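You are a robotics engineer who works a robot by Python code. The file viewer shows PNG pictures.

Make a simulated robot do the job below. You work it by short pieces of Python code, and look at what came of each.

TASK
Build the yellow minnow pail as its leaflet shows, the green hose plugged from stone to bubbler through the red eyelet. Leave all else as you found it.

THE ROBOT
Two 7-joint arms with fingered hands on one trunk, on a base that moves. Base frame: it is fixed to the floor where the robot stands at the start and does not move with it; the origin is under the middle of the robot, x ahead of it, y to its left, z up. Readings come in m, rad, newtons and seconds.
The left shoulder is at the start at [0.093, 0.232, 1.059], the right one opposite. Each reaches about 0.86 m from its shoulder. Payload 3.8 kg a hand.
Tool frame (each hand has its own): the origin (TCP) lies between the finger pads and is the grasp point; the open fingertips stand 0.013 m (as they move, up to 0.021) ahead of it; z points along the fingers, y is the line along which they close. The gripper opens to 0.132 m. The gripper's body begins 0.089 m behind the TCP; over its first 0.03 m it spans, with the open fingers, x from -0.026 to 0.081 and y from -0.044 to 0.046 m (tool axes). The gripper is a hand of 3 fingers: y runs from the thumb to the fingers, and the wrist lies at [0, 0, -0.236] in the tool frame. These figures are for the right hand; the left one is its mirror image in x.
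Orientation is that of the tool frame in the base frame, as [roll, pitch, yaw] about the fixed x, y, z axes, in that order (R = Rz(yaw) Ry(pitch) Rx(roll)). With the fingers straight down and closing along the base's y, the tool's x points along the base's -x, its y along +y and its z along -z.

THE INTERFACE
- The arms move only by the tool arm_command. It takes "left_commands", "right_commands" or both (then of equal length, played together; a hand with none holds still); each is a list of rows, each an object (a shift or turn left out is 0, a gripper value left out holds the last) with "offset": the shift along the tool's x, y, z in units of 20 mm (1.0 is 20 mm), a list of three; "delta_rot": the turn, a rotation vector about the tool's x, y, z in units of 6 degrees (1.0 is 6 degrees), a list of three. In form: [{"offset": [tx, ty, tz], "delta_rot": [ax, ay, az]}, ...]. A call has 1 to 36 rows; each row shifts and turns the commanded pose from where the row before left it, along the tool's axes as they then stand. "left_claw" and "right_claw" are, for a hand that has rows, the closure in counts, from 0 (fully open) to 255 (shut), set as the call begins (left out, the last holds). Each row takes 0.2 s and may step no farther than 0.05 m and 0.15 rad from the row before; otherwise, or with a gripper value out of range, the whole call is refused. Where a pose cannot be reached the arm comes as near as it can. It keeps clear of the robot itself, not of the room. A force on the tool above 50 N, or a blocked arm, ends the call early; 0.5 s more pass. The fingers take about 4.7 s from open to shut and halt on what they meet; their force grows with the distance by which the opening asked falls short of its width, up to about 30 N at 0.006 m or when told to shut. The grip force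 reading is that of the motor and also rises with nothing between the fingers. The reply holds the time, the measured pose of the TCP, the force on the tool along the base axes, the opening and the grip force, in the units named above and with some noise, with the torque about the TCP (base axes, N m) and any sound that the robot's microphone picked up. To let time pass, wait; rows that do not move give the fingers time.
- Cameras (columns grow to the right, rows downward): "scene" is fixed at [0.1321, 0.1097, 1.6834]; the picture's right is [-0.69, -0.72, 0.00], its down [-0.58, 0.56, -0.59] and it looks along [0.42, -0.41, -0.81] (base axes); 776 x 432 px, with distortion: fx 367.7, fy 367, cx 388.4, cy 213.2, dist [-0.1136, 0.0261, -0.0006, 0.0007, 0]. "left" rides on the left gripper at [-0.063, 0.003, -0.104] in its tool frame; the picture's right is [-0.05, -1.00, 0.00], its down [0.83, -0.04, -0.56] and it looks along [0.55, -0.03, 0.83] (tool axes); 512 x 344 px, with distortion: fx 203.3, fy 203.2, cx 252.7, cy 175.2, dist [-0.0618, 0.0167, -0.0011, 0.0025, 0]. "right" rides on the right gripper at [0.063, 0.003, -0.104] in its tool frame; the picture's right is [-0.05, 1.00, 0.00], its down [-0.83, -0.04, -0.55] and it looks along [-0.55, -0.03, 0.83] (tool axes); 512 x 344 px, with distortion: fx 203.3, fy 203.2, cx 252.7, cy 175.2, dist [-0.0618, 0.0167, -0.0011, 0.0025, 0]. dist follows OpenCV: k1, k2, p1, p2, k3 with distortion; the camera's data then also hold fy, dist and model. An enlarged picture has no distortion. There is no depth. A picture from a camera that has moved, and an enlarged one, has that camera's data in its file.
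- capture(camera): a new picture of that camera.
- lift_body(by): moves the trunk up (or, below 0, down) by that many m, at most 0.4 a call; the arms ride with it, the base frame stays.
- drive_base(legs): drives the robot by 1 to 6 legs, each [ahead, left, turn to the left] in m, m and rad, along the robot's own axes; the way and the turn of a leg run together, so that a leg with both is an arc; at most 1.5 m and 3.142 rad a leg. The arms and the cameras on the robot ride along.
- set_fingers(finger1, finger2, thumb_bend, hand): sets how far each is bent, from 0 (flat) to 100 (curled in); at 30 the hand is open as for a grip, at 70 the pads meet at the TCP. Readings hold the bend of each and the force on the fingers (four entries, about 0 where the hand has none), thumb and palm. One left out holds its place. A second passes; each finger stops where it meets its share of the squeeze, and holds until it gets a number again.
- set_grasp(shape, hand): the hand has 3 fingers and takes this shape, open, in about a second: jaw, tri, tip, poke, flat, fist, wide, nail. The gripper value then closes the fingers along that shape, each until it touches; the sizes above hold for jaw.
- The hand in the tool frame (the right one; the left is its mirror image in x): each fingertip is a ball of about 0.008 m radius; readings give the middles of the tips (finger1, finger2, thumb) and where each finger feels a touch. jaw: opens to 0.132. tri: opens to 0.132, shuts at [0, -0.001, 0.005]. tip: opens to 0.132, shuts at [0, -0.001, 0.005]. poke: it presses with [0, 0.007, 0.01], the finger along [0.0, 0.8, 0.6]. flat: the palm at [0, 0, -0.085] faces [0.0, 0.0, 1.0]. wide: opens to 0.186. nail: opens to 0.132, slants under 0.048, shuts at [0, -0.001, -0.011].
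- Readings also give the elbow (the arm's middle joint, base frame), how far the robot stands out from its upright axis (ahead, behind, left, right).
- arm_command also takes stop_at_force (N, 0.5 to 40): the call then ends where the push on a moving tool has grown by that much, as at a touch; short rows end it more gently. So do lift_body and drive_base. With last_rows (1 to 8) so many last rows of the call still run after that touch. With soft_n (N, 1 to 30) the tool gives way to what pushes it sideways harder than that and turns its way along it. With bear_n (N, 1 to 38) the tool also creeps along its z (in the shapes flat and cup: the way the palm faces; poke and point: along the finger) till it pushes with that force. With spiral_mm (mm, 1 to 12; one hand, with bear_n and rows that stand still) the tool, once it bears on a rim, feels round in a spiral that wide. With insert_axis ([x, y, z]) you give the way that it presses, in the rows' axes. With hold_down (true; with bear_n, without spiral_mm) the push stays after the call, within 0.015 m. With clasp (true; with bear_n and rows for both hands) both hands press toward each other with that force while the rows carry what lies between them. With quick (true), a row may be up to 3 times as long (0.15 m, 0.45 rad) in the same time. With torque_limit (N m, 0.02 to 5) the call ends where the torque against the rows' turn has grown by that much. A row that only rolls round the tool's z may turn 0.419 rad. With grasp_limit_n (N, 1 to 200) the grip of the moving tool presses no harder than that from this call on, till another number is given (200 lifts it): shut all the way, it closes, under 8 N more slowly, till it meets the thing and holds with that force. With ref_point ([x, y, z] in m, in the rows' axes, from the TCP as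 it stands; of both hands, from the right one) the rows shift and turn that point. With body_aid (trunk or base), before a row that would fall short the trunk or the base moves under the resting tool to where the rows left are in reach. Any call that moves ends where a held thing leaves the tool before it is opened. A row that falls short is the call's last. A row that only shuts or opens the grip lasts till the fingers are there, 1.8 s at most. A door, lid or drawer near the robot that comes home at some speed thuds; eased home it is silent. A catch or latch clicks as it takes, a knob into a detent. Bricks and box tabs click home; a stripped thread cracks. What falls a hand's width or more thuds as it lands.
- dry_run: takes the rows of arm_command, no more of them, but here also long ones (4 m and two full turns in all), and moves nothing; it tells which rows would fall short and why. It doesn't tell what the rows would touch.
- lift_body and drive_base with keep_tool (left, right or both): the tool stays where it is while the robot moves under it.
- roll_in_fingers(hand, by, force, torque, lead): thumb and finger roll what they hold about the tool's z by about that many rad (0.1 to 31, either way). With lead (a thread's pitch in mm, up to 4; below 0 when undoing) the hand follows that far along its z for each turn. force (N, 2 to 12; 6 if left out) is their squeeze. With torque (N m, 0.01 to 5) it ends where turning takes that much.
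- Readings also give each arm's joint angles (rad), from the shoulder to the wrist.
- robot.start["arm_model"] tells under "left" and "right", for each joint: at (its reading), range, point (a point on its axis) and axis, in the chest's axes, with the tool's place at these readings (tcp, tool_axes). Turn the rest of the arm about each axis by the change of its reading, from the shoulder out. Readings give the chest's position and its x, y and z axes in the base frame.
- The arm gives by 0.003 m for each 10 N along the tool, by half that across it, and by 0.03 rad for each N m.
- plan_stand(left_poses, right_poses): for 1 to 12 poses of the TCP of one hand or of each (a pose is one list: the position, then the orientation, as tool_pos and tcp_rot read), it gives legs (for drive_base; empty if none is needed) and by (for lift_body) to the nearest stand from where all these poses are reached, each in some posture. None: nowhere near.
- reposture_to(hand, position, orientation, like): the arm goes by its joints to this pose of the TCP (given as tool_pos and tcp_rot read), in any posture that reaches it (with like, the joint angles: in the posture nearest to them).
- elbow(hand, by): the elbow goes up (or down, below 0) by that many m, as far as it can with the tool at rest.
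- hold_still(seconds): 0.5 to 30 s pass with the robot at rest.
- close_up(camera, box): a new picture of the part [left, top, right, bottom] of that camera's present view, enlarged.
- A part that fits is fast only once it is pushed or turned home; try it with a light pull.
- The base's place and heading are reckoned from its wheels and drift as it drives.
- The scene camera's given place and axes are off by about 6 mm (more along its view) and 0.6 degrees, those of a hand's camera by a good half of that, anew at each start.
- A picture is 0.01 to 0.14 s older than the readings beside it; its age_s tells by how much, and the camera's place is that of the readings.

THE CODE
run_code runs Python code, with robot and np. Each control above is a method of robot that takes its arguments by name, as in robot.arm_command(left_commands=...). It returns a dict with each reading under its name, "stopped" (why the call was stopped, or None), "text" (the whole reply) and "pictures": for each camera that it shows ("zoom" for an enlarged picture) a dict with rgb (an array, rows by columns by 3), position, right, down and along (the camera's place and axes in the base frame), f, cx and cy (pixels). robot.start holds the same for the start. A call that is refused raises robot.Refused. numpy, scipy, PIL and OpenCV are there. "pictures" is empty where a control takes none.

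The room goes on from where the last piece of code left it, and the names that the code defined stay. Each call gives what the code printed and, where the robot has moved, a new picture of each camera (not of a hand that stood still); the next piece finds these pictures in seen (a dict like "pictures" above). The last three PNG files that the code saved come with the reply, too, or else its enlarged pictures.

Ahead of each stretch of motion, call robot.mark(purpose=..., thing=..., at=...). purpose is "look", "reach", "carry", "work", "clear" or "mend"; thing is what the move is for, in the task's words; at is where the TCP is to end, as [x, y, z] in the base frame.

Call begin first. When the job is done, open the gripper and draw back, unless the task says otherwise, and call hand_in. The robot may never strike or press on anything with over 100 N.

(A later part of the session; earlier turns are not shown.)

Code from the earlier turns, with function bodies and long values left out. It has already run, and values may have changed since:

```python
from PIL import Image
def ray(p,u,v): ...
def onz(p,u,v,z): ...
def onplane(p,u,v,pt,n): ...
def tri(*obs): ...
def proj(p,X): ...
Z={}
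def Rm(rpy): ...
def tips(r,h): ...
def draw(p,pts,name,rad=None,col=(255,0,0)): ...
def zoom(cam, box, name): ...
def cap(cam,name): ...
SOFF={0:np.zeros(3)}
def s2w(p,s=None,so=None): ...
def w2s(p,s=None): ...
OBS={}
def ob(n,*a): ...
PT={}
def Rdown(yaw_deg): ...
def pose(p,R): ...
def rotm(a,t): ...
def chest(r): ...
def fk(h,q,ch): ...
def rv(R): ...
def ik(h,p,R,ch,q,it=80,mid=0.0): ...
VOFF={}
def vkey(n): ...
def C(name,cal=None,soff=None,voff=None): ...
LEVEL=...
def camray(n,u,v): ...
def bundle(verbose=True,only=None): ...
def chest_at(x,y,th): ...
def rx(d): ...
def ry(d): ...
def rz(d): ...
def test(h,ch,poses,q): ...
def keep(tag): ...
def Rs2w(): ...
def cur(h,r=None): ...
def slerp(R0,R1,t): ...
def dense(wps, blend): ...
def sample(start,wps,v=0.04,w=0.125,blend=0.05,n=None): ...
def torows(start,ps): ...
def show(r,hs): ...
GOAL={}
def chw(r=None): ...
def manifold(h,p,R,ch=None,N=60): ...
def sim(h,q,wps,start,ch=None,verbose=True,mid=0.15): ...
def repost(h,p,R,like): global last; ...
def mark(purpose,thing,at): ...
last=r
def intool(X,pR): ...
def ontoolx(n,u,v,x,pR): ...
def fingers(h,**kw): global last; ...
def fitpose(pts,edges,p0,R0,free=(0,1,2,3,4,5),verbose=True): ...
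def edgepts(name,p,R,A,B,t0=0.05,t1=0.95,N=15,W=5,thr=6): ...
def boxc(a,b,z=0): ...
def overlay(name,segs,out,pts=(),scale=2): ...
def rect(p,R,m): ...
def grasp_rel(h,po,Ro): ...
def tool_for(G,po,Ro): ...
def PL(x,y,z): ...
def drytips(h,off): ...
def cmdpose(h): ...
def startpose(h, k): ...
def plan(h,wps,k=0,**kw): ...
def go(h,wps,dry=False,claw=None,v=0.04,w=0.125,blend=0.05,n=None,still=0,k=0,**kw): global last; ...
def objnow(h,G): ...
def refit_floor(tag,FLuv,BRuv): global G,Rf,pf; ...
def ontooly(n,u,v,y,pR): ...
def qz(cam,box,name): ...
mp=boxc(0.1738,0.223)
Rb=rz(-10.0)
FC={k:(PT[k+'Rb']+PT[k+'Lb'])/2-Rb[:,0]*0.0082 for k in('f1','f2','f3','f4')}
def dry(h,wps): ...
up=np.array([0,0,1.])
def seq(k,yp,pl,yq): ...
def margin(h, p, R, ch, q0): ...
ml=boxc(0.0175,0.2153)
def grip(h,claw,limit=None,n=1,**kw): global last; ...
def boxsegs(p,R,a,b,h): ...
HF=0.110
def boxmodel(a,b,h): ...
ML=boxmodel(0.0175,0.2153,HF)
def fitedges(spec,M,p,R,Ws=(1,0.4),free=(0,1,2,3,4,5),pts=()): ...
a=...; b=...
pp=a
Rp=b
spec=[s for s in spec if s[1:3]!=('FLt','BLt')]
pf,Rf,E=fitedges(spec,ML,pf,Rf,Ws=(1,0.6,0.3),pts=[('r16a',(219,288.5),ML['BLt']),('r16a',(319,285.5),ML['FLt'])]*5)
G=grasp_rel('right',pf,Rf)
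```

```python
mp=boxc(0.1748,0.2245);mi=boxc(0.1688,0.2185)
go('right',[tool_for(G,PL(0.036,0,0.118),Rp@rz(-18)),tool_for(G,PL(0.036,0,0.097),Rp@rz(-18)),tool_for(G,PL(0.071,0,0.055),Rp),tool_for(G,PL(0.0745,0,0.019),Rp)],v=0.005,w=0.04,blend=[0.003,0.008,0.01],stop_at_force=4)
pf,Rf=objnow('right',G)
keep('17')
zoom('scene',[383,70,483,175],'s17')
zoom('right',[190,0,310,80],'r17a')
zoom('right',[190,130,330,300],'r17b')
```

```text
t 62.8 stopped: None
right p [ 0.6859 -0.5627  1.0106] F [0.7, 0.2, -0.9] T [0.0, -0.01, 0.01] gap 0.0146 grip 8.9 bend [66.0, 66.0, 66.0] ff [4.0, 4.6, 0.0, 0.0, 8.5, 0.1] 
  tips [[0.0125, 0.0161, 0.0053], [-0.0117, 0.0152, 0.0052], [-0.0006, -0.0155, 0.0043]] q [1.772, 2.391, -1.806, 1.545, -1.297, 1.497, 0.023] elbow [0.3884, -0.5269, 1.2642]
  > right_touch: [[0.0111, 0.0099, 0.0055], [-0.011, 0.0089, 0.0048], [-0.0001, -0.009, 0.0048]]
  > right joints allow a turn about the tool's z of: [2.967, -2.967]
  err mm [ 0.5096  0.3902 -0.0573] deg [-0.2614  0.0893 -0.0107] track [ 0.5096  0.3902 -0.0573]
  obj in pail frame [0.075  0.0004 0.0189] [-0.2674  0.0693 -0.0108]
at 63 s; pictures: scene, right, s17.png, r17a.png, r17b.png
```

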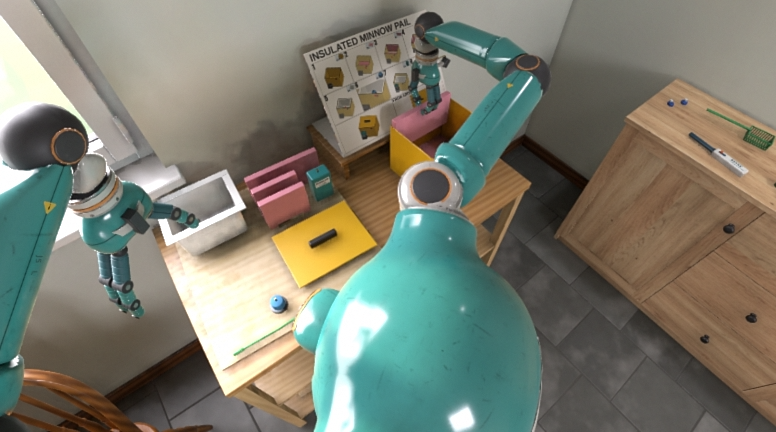

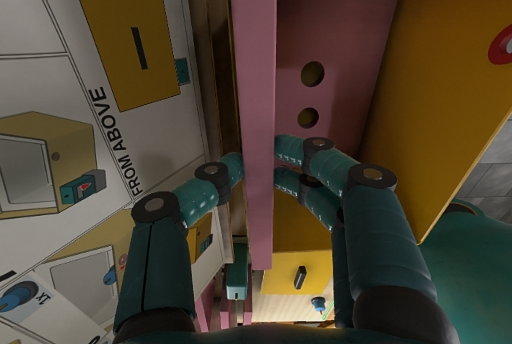

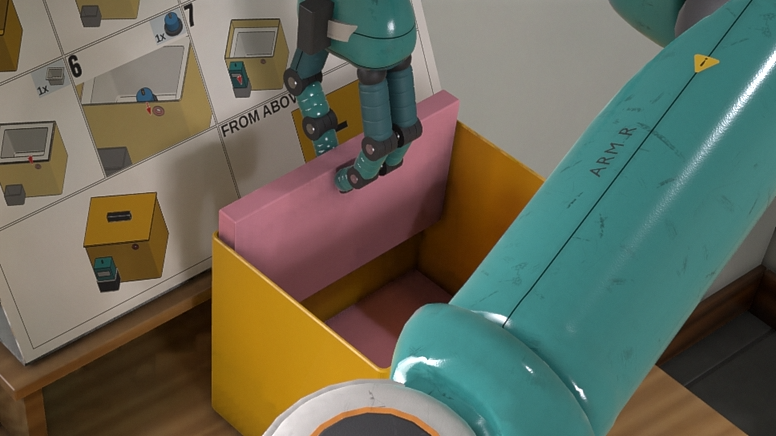

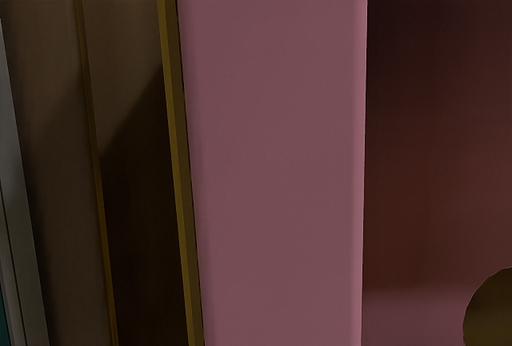

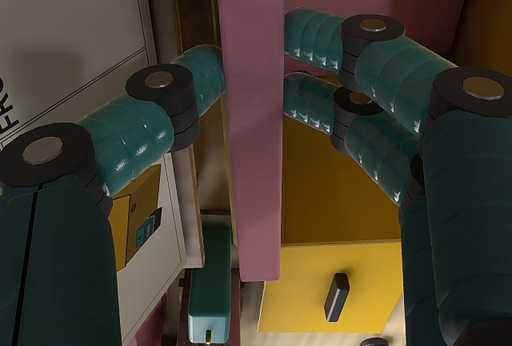

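```python
qz('right',[395,100,512,260],'r17c')
segs=rect(pp,Rp,mp)+rect(pp,Rp,mi)+rect(pf,Rf,ml)
for n in ('r17a','r17b','r17c'): overlay(n,segs,'o'+n,[],2)
```

```text
at 63 s; pictures: or17a.png, or17b.png, or17c.png
```

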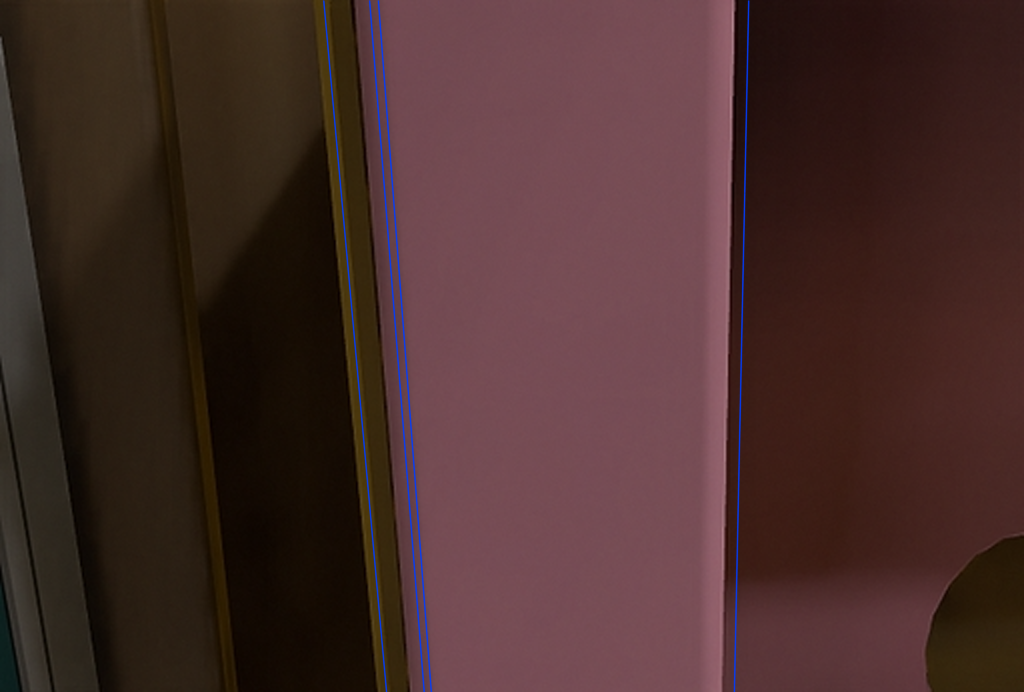

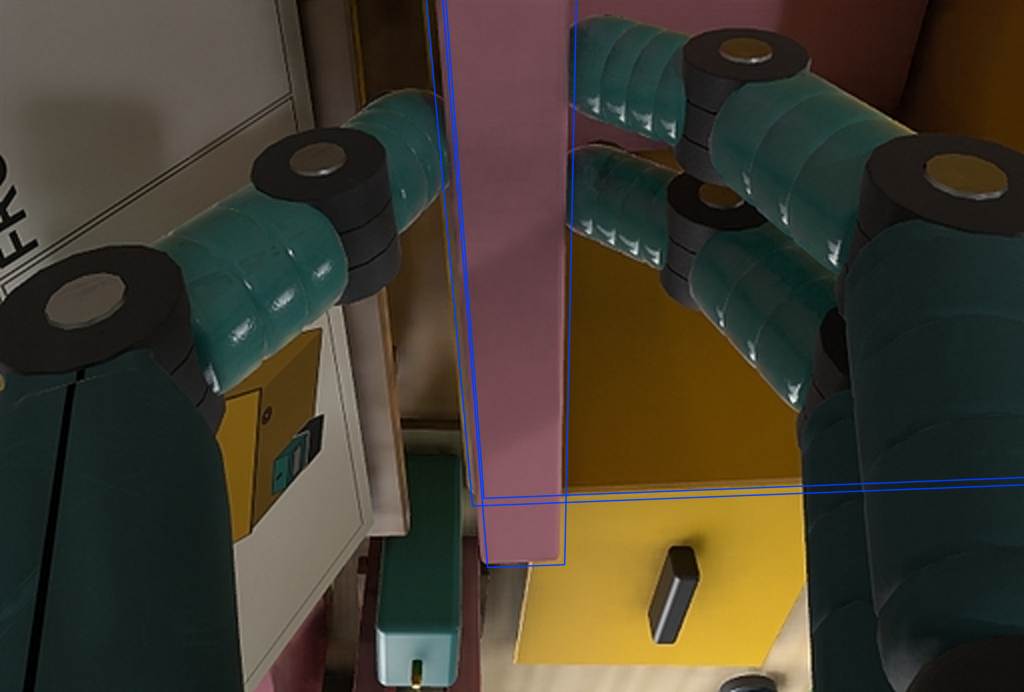

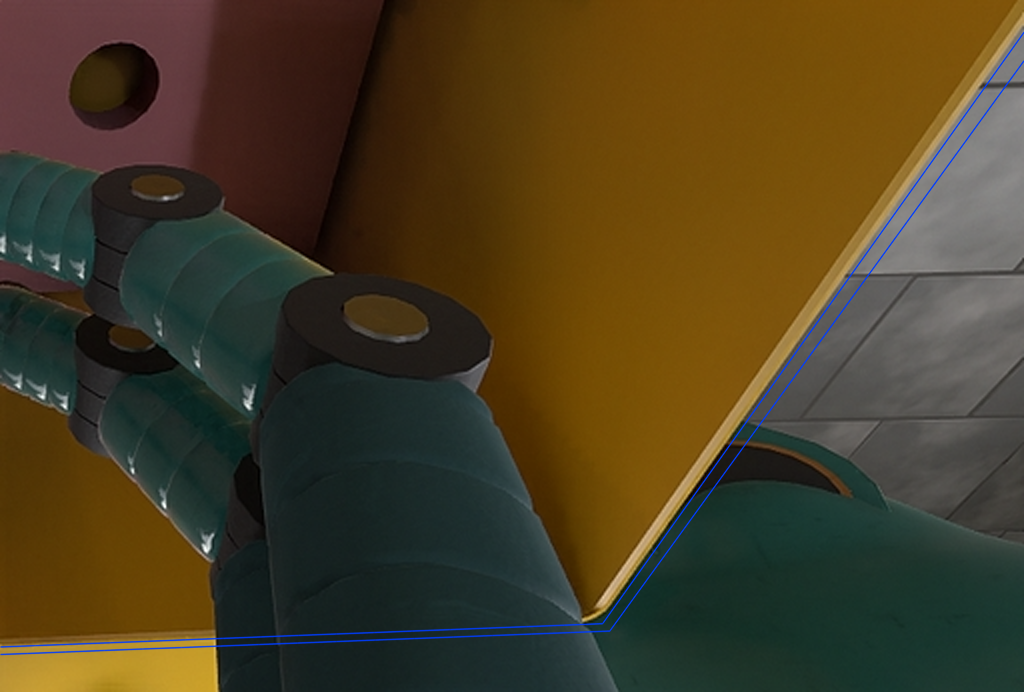

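```python
p,R=cur('right');tp=np.array(last['right_fingertips'])
piv=p+R@tp[2]
dR=Rp@ry(-8)@Rp.T
p1=piv+dR@(p-piv)+Rp@np.array([0.0012,0,-0.003]);R1=dR@R
print(R1[:,2],[Rp.T@(p1+R1@t-pp) for t in tp])
go('right',[(p1,R1)],v=0.002,w=0.04,k=0.5,grasp_limit_n=4,still=2)
zoom('scene',[383,70,483,175],'s18')
```

```text
[ 0.1269 -0.0007 -0.9919] [array([ 0.0609, -0.0133,  0.003 ]), array([0.0615, 0.0109, 0.0034]), array([0.092 , 0.0002, 0.0081])]
t 64.3 stopped: None
right p [ 0.686  -0.5626  1.0041] F [-1.2, -0.1, 0.0] T [-0.01, 0.06, -0.01] gap 0.0147 grip 4.2 bend [66.0, 66.0, 66.0] ff [2.4, 2.8, 0.0, 0.1, 4.1, 0.0] 
  tips [[0.0125, 0.015, 0.0051], [-0.0117, 0.0152, 0.0052], [0.0001, -0.0166, 0.0036]] q [1.812, 2.503, -1.822, 1.67, -1.354, 1.37, 0.047] elbow [0.3557, -0.5293, 1.2529]
  > left_mean force: [0.07, 0.29, 0.29]
  > right_mean force: [-1.11, 0.09, -0.31]
  > right_touch: [[0.0126, 0.0095, 0.0051], [-0.0107, 0.0095, 0.0069], [0.0001, -0.0095, 0.0042]]
  > right joints allow a turn about the tool's z of: [2.967, -2.967]
  err mm [-0.6231  0.1544 -1.3081] deg [ 0.1593 -0.0424 -0.0078] track [-0.5262  0.5775 -1.4474]
at 64 s; pictures: scene, right, s18.png
```

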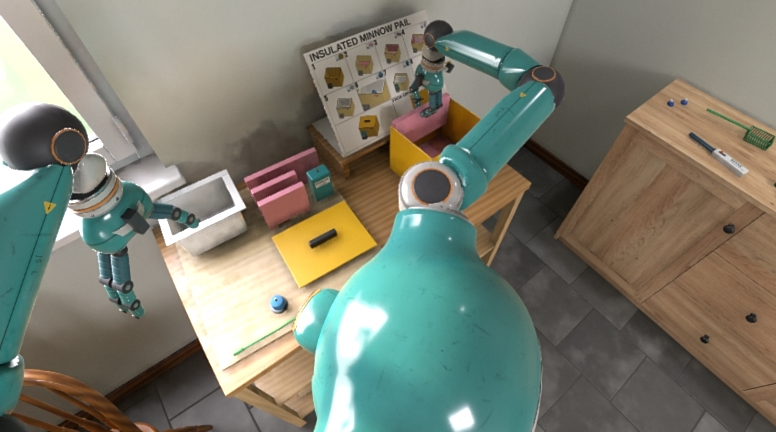

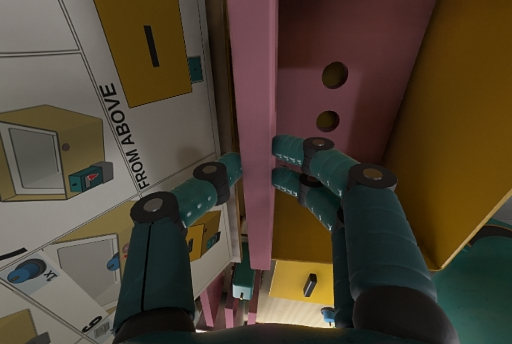

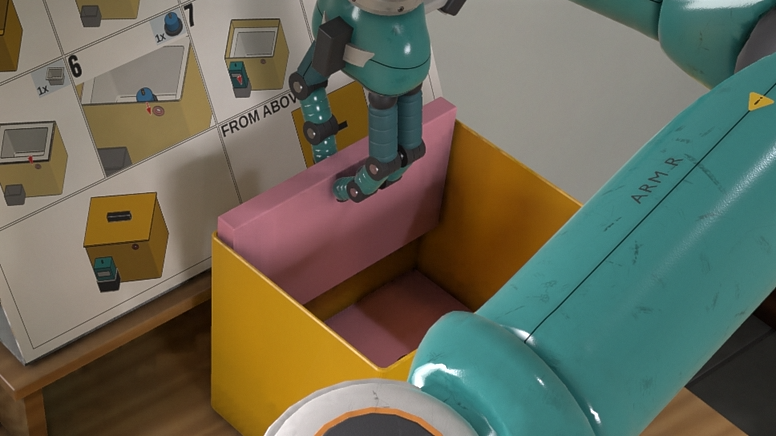

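```python
fingers('right',thumb_bend=58)
zoom('scene',[383,70,483,175],'s19');cap('right','R19');
```

```text
t 65.2 stopped: None
right p [ 0.6863 -0.563   1.0044] F [-1.2, 0.2, 0.8] T [0.0, -0.01, -0.02] gap 0.0243 grip 0.6 bend [65.0, 65.0, 62.0] ff [0.6, 0.7, 0.1, 0.0, 0.0, 0.0] 
  tips [[0.0117, 0.0168, 0.005], [-0.0117, 0.0166, 0.0069], [-0.0002, -0.0223, 0.0043]] q [1.812, 2.503, -1.82, 1.667, -1.353, 1.37, 0.045] elbow [0.3557, -0.5293, 1.2529]
  > left_mean force: [-0.05, -0.1, 0.02]
  > right_mean force: [-1.34, 0.14, 0.13]
  > right_touch: [[0.0111, 0.0087, 0.0058], [-0.0109, 0.0082, 0.0059], -]
at 65 s; pictures: scene, right, s19.png, R19.png
```

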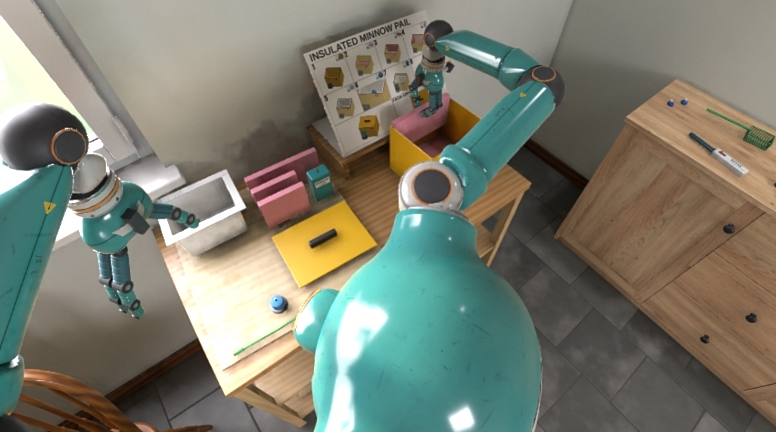

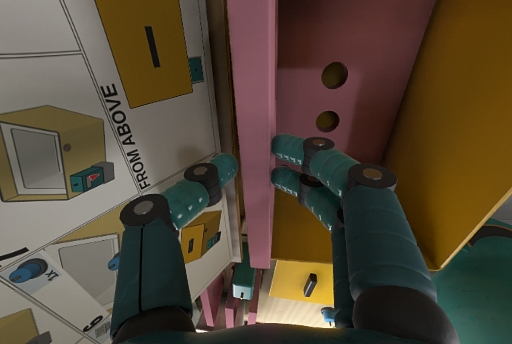

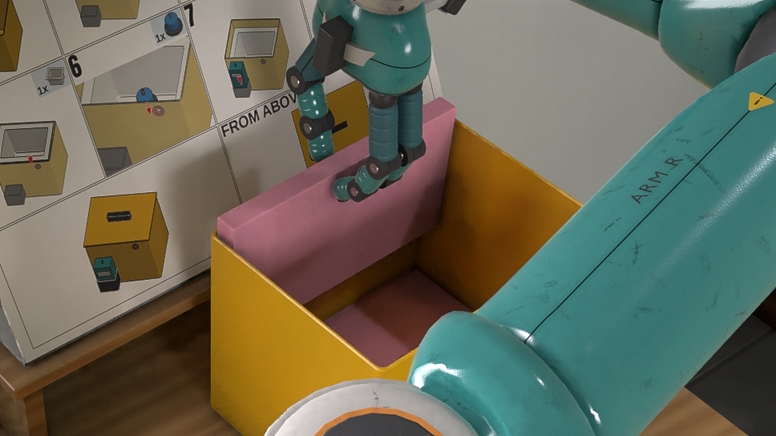

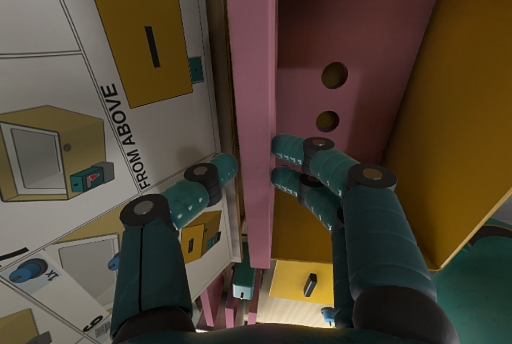

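```python
p,R=cmdpose('right')
go('right',[(p+Rp@np.array([0.0007,0,-0.006]),R),(p+Rp@np.array([0.0007,0,-0.060]),R)],v=0.005,blend=0.002,stop_at_force=4)
zoom('scene',[383,70,483,175],'s20');
```

```text
t 67.1 stopped: stopped in row 8 (right hand): the held thing left the tool; the commanded pose is now the measured one
right p [ 0.6862 -0.5622  0.9725] F [-0.7, 0.3, 0.2] T [0.01, 0.04, 0.03] gap 0.0279 grip 0.6 bend [66.0, 66.0, 61.0] ff [0.5, 0.5, 0.1, 0.0, 0.1, 0.0] 
  tips [[0.0114, 0.016, 0.0051], [-0.0118, 0.0146, 0.0058], [0.0005, -0.0259, 0.0051]] q [1.81, 2.489, -1.922, 1.681, -1.361, 1.265, 0.049] elbow [0.3593, -0.53, 1.2527]
  > right_touch: [[0.0116, 0.0074, 0.0062], [-0.0104, 0.0086, 0.0054], -]
  > right joints allow a turn about the tool's z of: [2.967, -2.967]
  > stopped in row 8 (right hand): the held thing left the tool; the commanded pose is now the measured one
  err mm [-1.1989  1.0488 27.0072] deg [ 0.0413 -0.1151 -0.0343] track [-1.1989  1.0488 27.0072]
at 67 s; pictures: scene, right, s20.png
```

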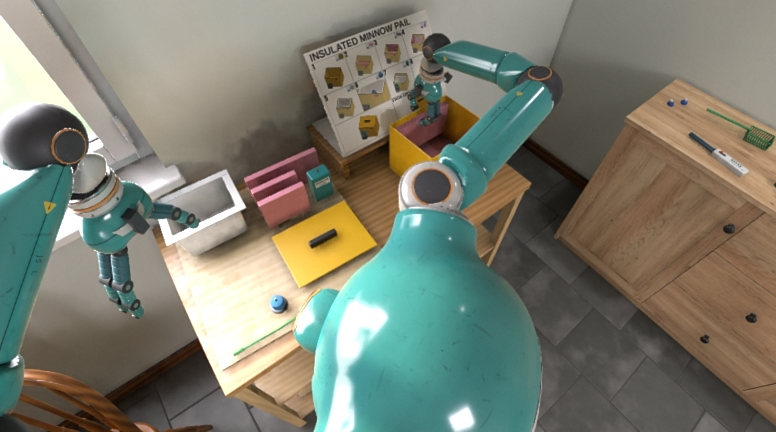

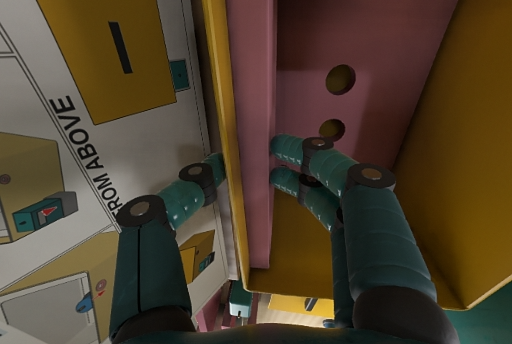

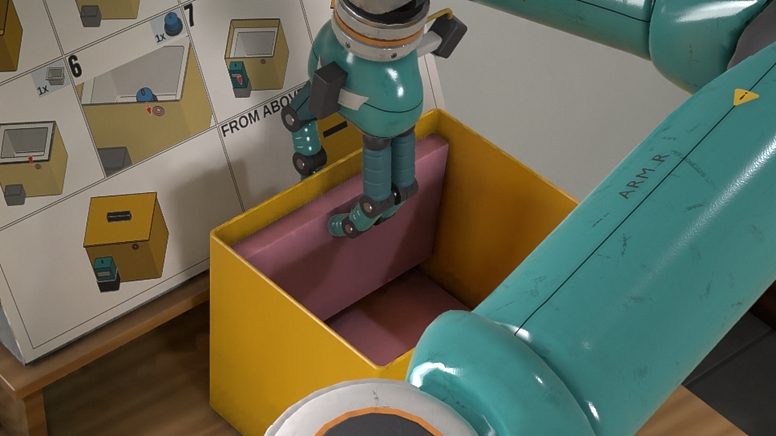

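```python
go('right',[(GOAL['right'][0]-Rp[:,0]*0.0006,GOAL['right'][1])],v=0.005,stop_at_force=4)
zoom('scene',[383,70,483,175],'s20');
```

```text
t 68.0 stopped: stopped in row 3 (right hand): the held thing left the tool; the commanded pose is now the measured one
right p [ 0.6877 -0.5618  0.9629] F [-0.4, 0.2, -0.2] T [0.01, 0.01, 0.01] gap 0.0331 grip 0.3 bend [66.0, 66.0, 57.0] ff [0.3, 0.4, 0.0, 0.0, 0.1, 0.0] 
  tips [[0.0114, 0.016, 0.0051], [-0.0118, 0.0146, 0.0058], [-0.0001, -0.0306, 0.0047]] q [1.81, 2.485, -1.953, 1.682, -1.361, 1.232, 0.049] elbow [0.3597, -0.5293, 1.2525]
  > right_touch: [[0.0127, 0.0079, 0.006], [-0.0108, 0.0077, 0.0059], -]
  > right joints allow a turn about the tool's z of: [2.967, -2.967]
  > stopped in row 3 (right hand): the held thing left the tool; the commanded pose is now the measured one
  err mm [ 0.9005  1.3993 17.4072] deg [ 0.0413 -0.1151 -0.0343] track [ 0.9005  1.3993 17.4072]
at 68 s; pictures: scene, right, s20.png
```

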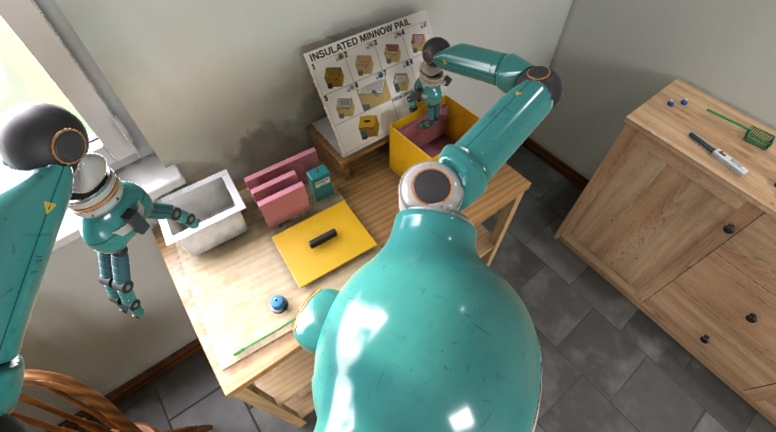

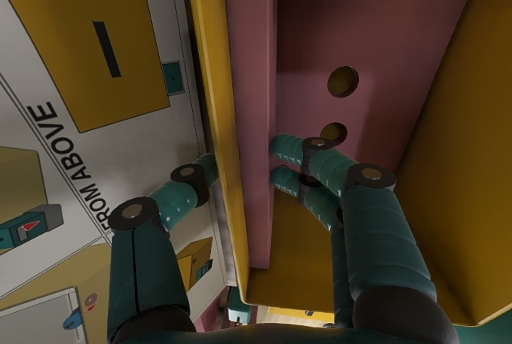

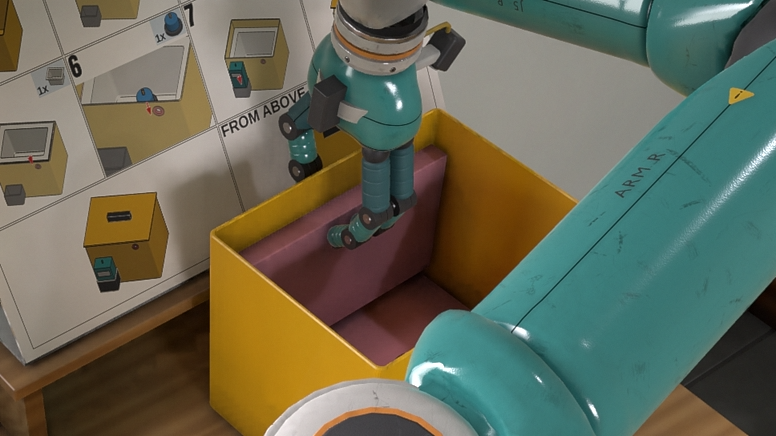

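```python
g=(GOAL['right'][0]+Rp[:,0]*0.0006,GOAL['right'][1])
for i in range(3):
    go('right',[g],v=0.006,stop_at_force=4)
    if not last['stopped'] or 'held thing' not in last['stopped'] or cur('right')[0][2]-g[0][2]<0.002: break
zoom('scene',[383,70,483,175],'s20');
```

```text
t 68.8 stopped: stopped in row 2 (right hand): the held thing left the tool; the commanded pose is now the measured one
right p [ 0.6876 -0.5631  0.9572] F [-1.0, 1.2, -0.4] T [-0.07, 0.0, 0.01] gap 0.0331 grip 0.1 bend [65.0, 66.0, 57.0] ff [0.6, 0.7, 0.1, 0.0, 0.1, 0.0] 
  tips [[0.0116, 0.016, 0.005], [-0.0118, 0.0146, 0.0058], [-0.0001, -0.0306, 0.0047]] q [1.785, 2.473, -1.962, 1.681, -1.347, 1.203, 0.047] elbow [0.3651, -0.5297, 1.2541]
  > right_touch: [[0.0122, 0.008, 0.0063], [-0.0115, 0.0082, 0.0062], -]
  > right joints allow a turn about the tool's z of: [2.967, -2.967]
  > stopped in row 2 (right hand): the held thing left the tool; the commanded pose is now the measured one
  err mm [ 0.1985  0.1448 11.7072] deg [-0.0731 -0.108  -0.0342] track [ 0.1985  0.1448 11.7072]
t 69.8 stopped: None
right p [ 0.6874 -0.5628  0.946 ] F [-1.6, 0.5, -0.4] T [0.01, -0.03, -0.03] gap 0.0331 grip 0.4 bend [65.0, 66.0, 57.0] ff [0.6, 0.5, 0.0, 0.0, 0.0, 0.0] 
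  tips [[0.0116, 0.016, 0.005], [-0.0118, 0.0146, 0.0058], [-0.0001, -0.0306, 0.0047]] q [1.752, 2.461, -1.983, 1.681, -1.326, 1.15, 0.037] elbow [0.3665, -0.5285, 1.2582]
  > right_touch: [[0.0113, 0.0079, 0.0062], [-0.0112, 0.0079, 0.0058], -]
  > right joints allow a turn about the tool's z of: [4.189, -2.967]
  err mm [-0.0006  0.4454  0.5072] deg [ 0.0413 -0.1151 -0.0343] track [-0.0006  0.4454  0.5072]
at 70 s; pictures: scene, right, s20.png
```

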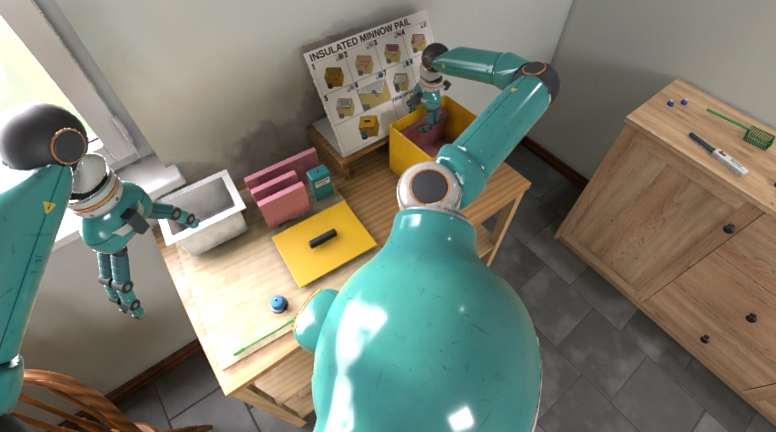

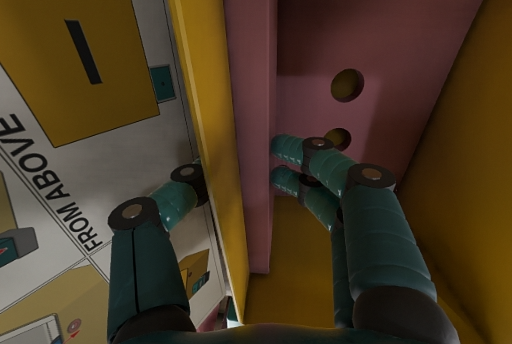

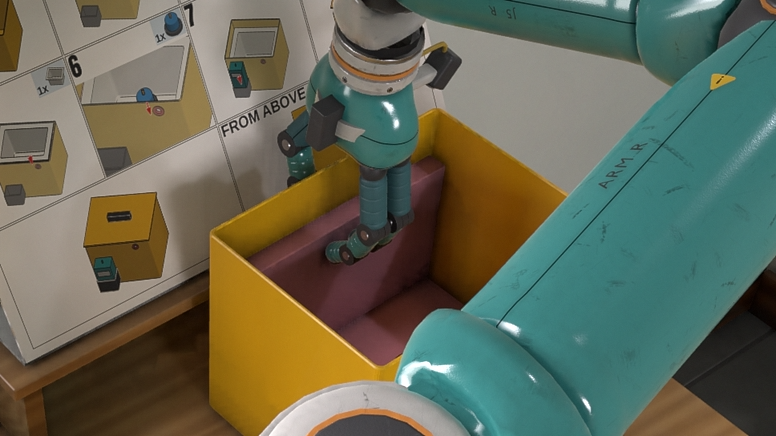

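```python
print(Rp.T@(onplane(C('s20'),432,155,PL(0.0855,0,0),Rp[:,0])-pp),Rp.T@(onplane(C('s20'),249,258,PL(0.0855,0,0),Rp[:,0])-pp))
mark('clear','long pink wall foam',[0.70,-0.5,1.05])
p,R=cur('right')
def go_on(h,wps,**kw):
    # carry on after a false 'held thing left' stop
    go(h,wps,**kw)
    if last['stopped'] and 'held thing' in last['stopped']:
        kw.pop('claw',None);go(h,wps,**kw)
go_on('right',[(p+Rp@np.array([-0.0035,0,0.001]),R),(p+Rp@np.array([-0.0035,0,0.075]),R),(np.array([0.69,-0.54,1.06]),Rdown(84))],v=0.02,blend=[0.002,0.02],claw=170,grasp_limit_n=200)
```

```text
[ 0.0855 -0.1086 -0.0399] [ 0.0855  0.0772 -0.0399]
t 71.7 stopped: None
right p [ 0.6903 -0.5386  1.0613] F [0.6, 1.0, 0.1] T [-0.02, -0.01, -0.03] gap 0.0433 grip 0.1 bend [57.0, 56.0, 57.0] ff [0.0, 0.0, 0.0, 0.1, 0.0, 0.1] 
  tips [[0.012, 0.0304, 0.005], [-0.0129, 0.0297, 0.0062], [-0.0007, -0.0324, 0.0052]] q [1.658, 2.391, -1.59, 1.587, -1.251, 1.585, 0.133] elbow [0.3895, -0.5177, 1.2841]
  > right joints allow a turn about the tool's z of: [2.967, -3.142]
  err mm [0.3095 1.3685 1.3   ] deg [ 0.1044 -0.1028 -0.0751] track [0.3095 1.3685 1.3   ]
at 72 s; pictures: scene, right
```

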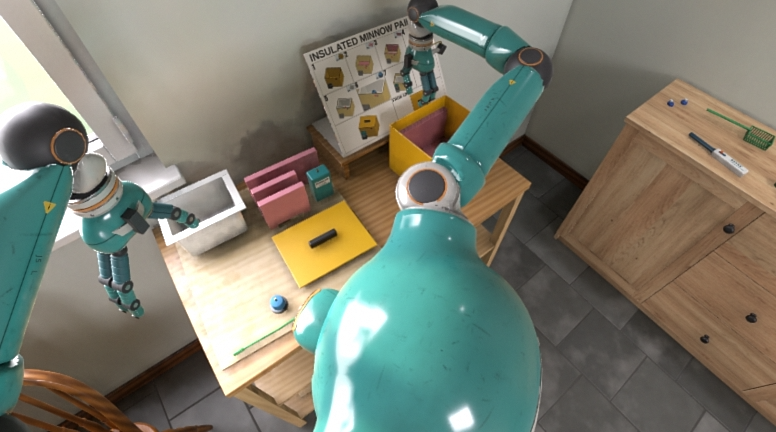

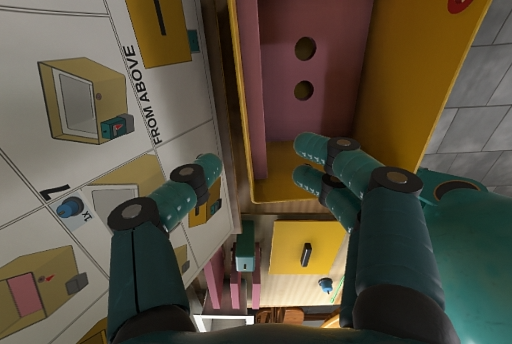

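```python
keep('21')
qz('scene',[383,90,483,175],'s21');qz('right',[215,130,315,215],'r21a');qz('right',[200,0,330,90],'r21b')
segs=rect(pp,Rp,mp)+boxsegs(PL(0.076,0,-0.0435),Rp,0.0175,0.2153,HF)
for n in ('s21','r21a','r21b'): overlay(n,segs,'o'+n,[],2)
```

```text
at 72 s; pictures: os21.png, or21a.png, or21b.png
```

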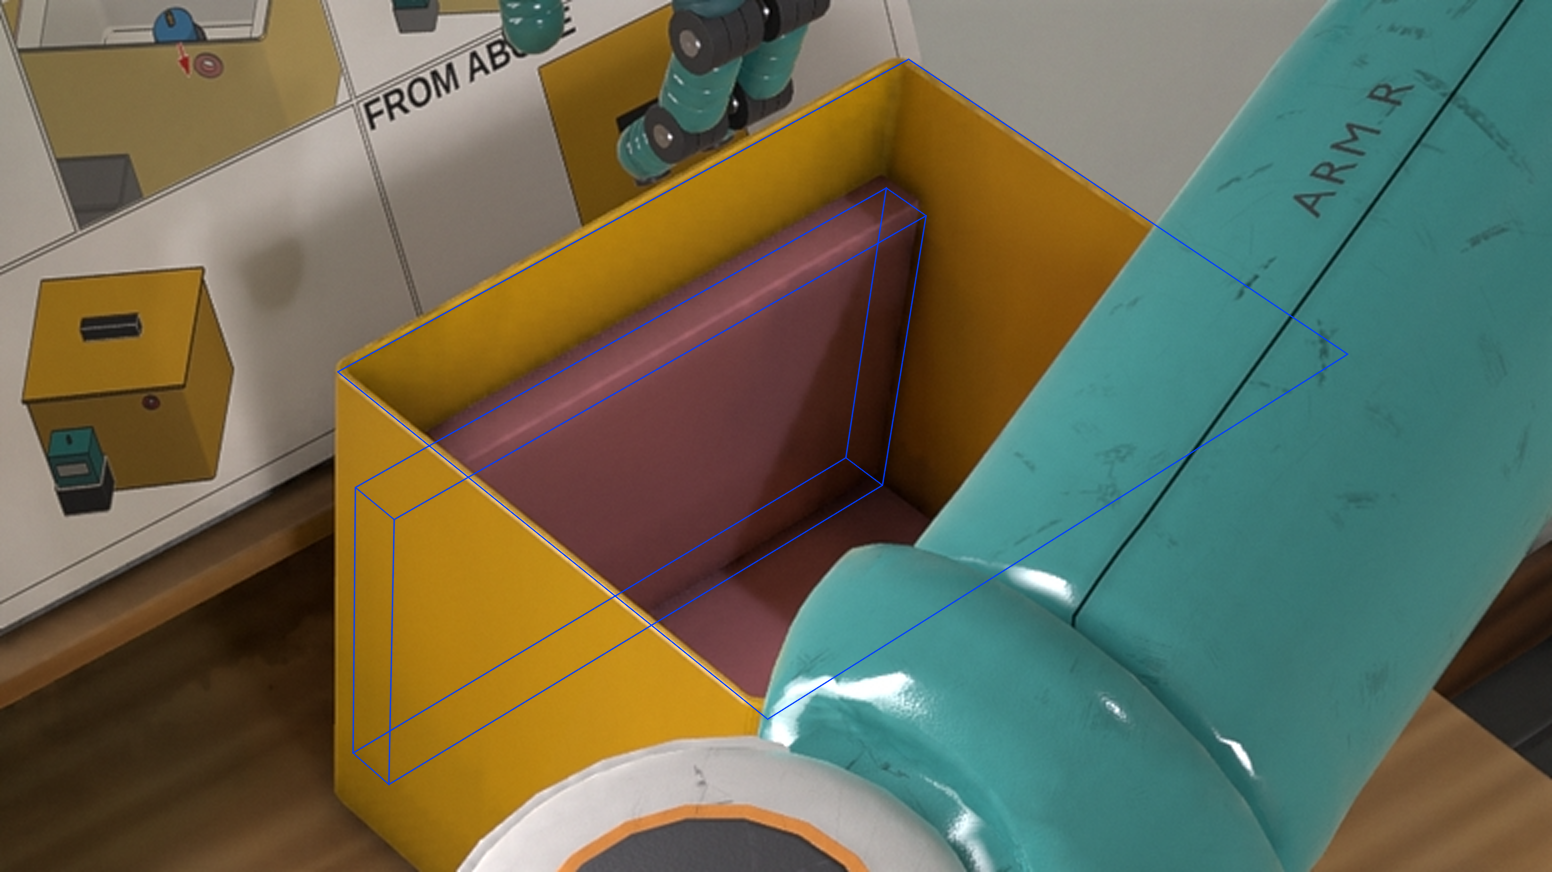

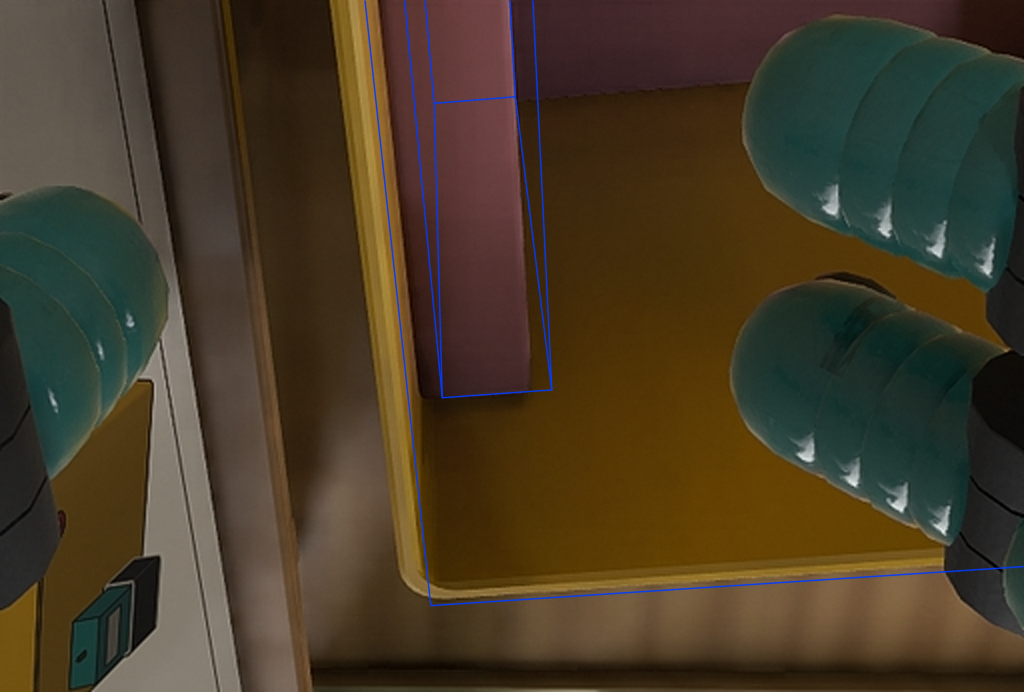

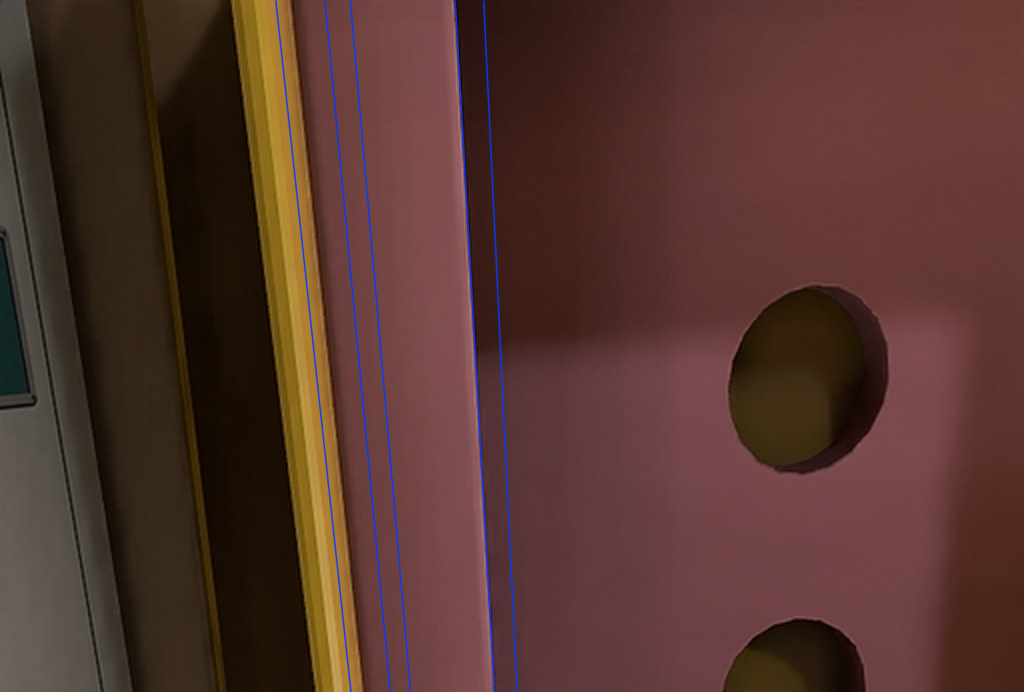

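```python
pp=pp+Rp[:,0]*0.0033
l1=C('L1')
print('body outline at table height (base frame at start)',[onz(l1,*uv,0.82) for uv in [(262,180),(225,176),(296,180),(200,205),(322,205)]])
print('round table',[onz(l1,*uv,0.75) for uv in [(157,205),(150,240),(120,125),(95,85)]])
```

```text
body outline at table height (base frame at start) [array([ 0.0701, -0.0072,  0.82  ]), array([0.0794, 0.1067, 0.82  ]), array([ 0.0753, -0.1122,  0.82  ]), array([-0.0453,  0.1959,  0.82  ]), array([-0.0242, -0.2186,  0.82  ])]
round table [array([-0.1216,  0.389 ,  0.75  ]), array([-0.3433,  0.4727,  0.75  ]), array([0.2031, 0.4334, 0.75  ]), array([0.317 , 0.4697, 0.75  ])]
at 72 s; pictures: none, as the robot has not moved
```

```python
mark('reach','second long pink wall foam',FC['f3'])
r=robot.drive_base(legs=[[0.063,0.086,-0.35]]);last=r
SOFF[2]=SOFF[1].copy();cur_stand=2
show(r,['right','left']);print(r['robot x, y, heading'])
```

```text
t 77.5 stopped: stopped in leg 1: the robot was blocked (the scanner: something stands in the base's way); the commanded pose is now the measured one
right p [ 0.5294 -0.5718  1.0601] F [-0.1, -0.4, 0.1] T [-0.03, -0.01, -0.02] gap 0.0433 grip 0.1 bend [57.0, 56.0, 57.0] ff [0.0, 0.0, 0.0, 0.1, 0.0, 0.1] 
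  tips [[0.012, 0.0304, 0.005], [-0.0129, 0.0297, 0.0062], [-0.0007, -0.0324, 0.0052]] q [1.655, 2.389, -1.588, 1.592, -1.255, 1.585, 0.138] elbow [0.2529, -0.4601, 1.2817]
left p [0.6041 0.1602 1.2311] F [0.0, 0.4, 0.2] T [0.02, -0.01, 0.01] gap 0.1318 grip 0.0 bend [30.0, 30.0, 30.0] ff [0.1, 0.0, 0.0, 0.1, 0.0, 0.0] 
  tips [[-0.0112, 0.0735, 0.0053], [0.0119, 0.0744, 0.0051], [-0.0003, -0.0756, 0.0044]] q [2.091, 0.737, -0.923, 1.599, -1.114, 2.012, -0.065] elbow [0.512, 0.413, 1.3267]
  > stops so far: 1
  > stopped in leg 1: the robot was blocked (the scanner: something stands in the base's way); the commanded pose is now the measured one
[0.2404, 0.0659, 0.167]
at 78 s; pictures: scene, right, left
```

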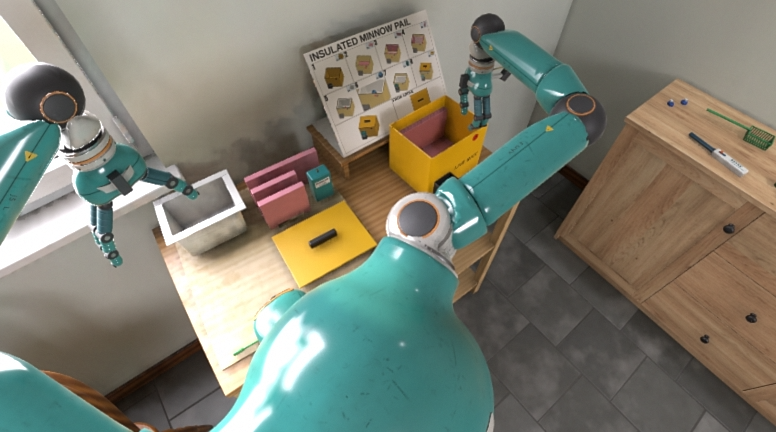

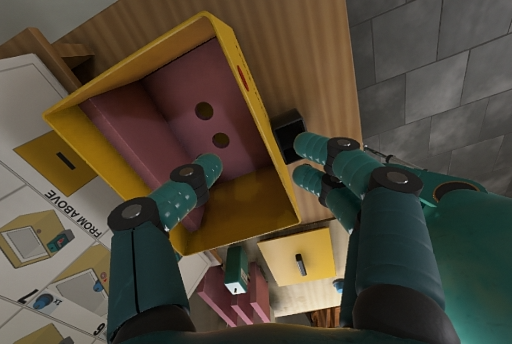

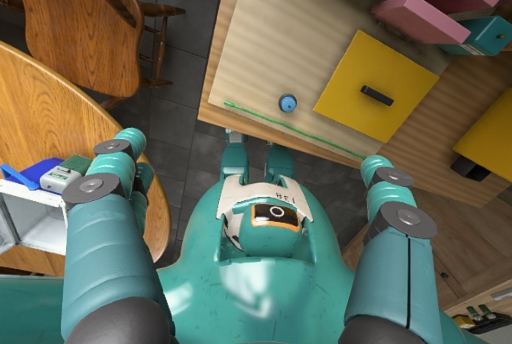

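```python
keep('22')
zoom('right',[0,85,130,205],'r22a');zoom('right',[150,190,345,295],'r22b');zoom('left',[215,20,450,150],'l22')
```

```text
at 78 s; pictures: r22a.png, r22b.png, l22.png
```

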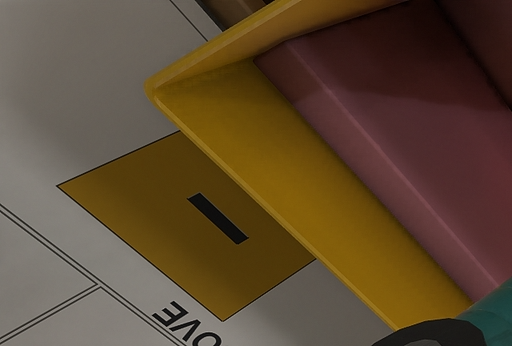

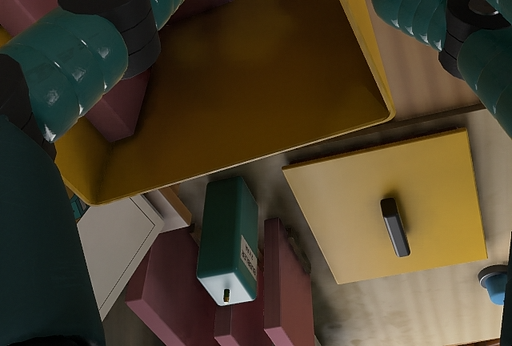

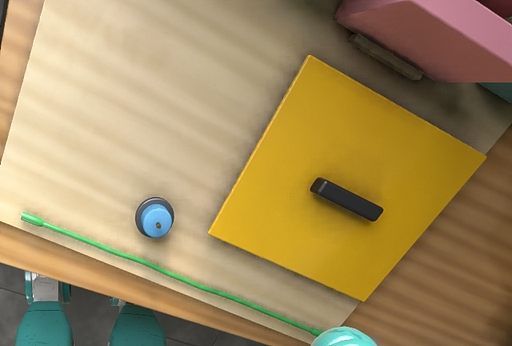

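```python
zoom('right',[170,0,280,110],'r22c');zoom('scene',[380,90,500,205],'s22')
```

```text
at 78 s; pictures: r22c.png, s22.png
```

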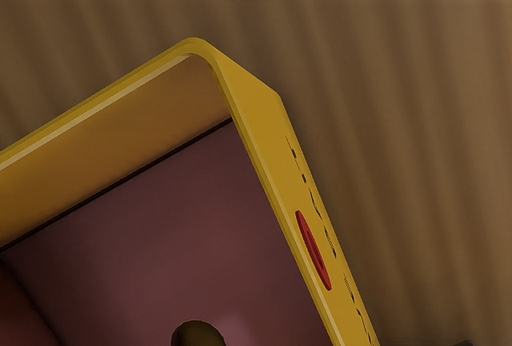

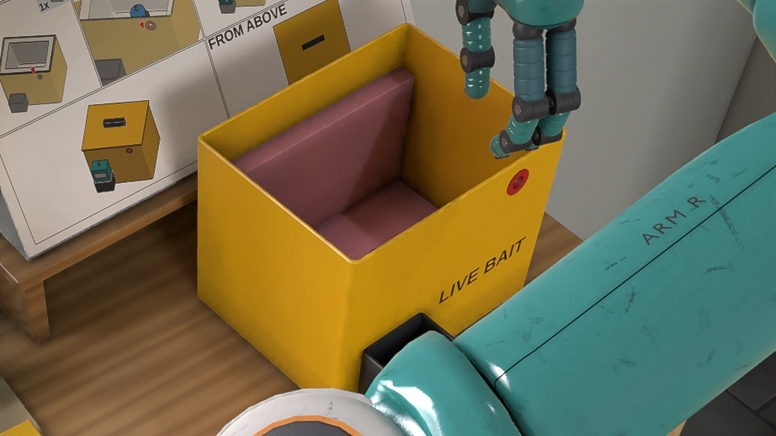

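```python
ob('lfTL',('r22a',223,321));ob('lfTR',('r22a',56,186.5));ob('lfH',('r22a',187.5,199))
ob('lidBR',('r22b',281,167),('l22',487,156));ob('lidBL',('r22b',337,284),('l22',309,54.5));ob('lidFL',('r22b',487,259),('l22',207,234));ob('lidFR',('r22b',468,129),('l22',363.5,302.5))
ob('stnip',('l22',157.5,226));ob('hoseL',('l22',22,215.5));ob('bubnip',('r22b',226,301))
ob('q2BR',('r22a',139,88),('s22',406.5,21.5));ob('q2FL',('r22b',397,119.5),('s22',354,265));ob('q2FR',('r22c',201,28),('s22',570,128.5));ob('q2BL',('s22',194,136.5))
LEVEL[0]+=['q2BR','q2FL','q2FR']
bundle(only=['lfTL','lfTR','lfH','lidBR','lidBL','lidFL','lidFR','stnip','bubnip','q2BR','q2FL','q2FR','f3Lb','f3Rb'])
pp,Rp=fitpose([(o[0],o[1:],mp[k]) for k in ('BR','FL','FR','BL') for o in OBS['q2'+k]],[],pp,Rp,free=(0,1,2,5))
for k in ('f1','f2','f3'):
    FC[k]=(PT[k+'Rb']+PT[k+'Lb'])/2-Rb[:,0]*0.0088
print(FC)
lc=(PT['linFL']+PT['linFR']+PT['linBL']+PT['linBR'])/4
dry('right',seq('f3',80,(-0.075,0),85.7))
dry('right',seq('f2',80,(0,-0.1),-4.3))
dry('right',seq('f1',80,(0,0.1),-4.3))
dry('right',seq('f1',80,(0,0.1),175.7))
dry('right',[(lc+0.06*up,Rdown(80)),(lc-0.025*up,Rdown(80)),(lc+0.11*up,Rdown(80)),(PL(0,0,0.11),Rdown(85.7)),(PL(0,0,-0.07),Rdown(85.7))])
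```

```text
lidFR [ 0.515  -0.2218  0.8411] [0.2 0.7 0.7 0.9 1.5 0.1]
lidBR [ 0.6911 -0.253   0.84  ] [0.4 0.9 0.9 0.7 0.6 1.  1.4 1. ]
bubnip [ 0.762  -0.228   0.9381] [0.3 0.5 0.3 0.3 0.7]
f3Rb [ 0.8394 -0.273   0.9381] [0.3 0.1 0.1 0.5]
f3Lb [ 0.877  -0.0604  0.9381] [0.6 0.1 1.1 0.1]
stnip [0.5582 0.0673 0.8686] [0.3 0.2 1.2 0.1 0.8]
lidFL [0.5555 0.0025 0.8408] [0.5 0.5 0.7 0.6 0.6 0.9]
lidBL [ 0.7309 -0.0286  0.8409] [0.4 0.4 0.3 1.2 0.6 0.6 0.6]
lfTL [ 0.7742 -0.6015  0.9842] [0.4 0.2 0.3 0. ]
lfTR [ 0.7666 -0.6707  0.9846] [0.3 0.5 0.4]
lfH [ 0.7569 -0.6465  0.9632] [0.4 0.2 0.2 0.1]
q2BR [ 0.693  -0.6749  0.9947] [0.  0.1]
q2FL [ 0.5362 -0.4385  0.9945] [0.2 0.3]
q2FR [ 0.5198 -0.6632  0.9954] [0.2 0.8]
{'scene': array([ 0.0051,  0.0059,  0.0016,  0.0013, -0.0022, -0.0019]), 'right': array([-0.0026, -0.0004, -0.0038, -0.0033, -0.0023,  0.0055]), 'left': array([-0.0012, -0.0004,  0.0025, -0.0023, -0.0025,  0.0008])} {0: array([0., 0., 0.]), 1: array([ 0.0034, -0.0016, -0.0026]), 2: array([ 0.0023, -0.0025, -0.005 ])} cost 48.921345918160206
pose [ 0.615  -0.5572  0.9945] rpy [ 0.      0.     -4.2146] rms 0.4250745023576026 max 0.9225055146898642
{'f1': array([ 0.7585, -0.1053,  0.938 ]), 'f2': array([ 0.8073, -0.1143,  0.9383]), 'f3': array([ 0.8495, -0.1652,  0.9381]), 'f4': array([ 0.8964, -0.1732,  0.9393])}
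every row is in reach
every row is in reach
every row is in reach
every row is in reach
every row is in reach
at 78 s; pictures: scene
```

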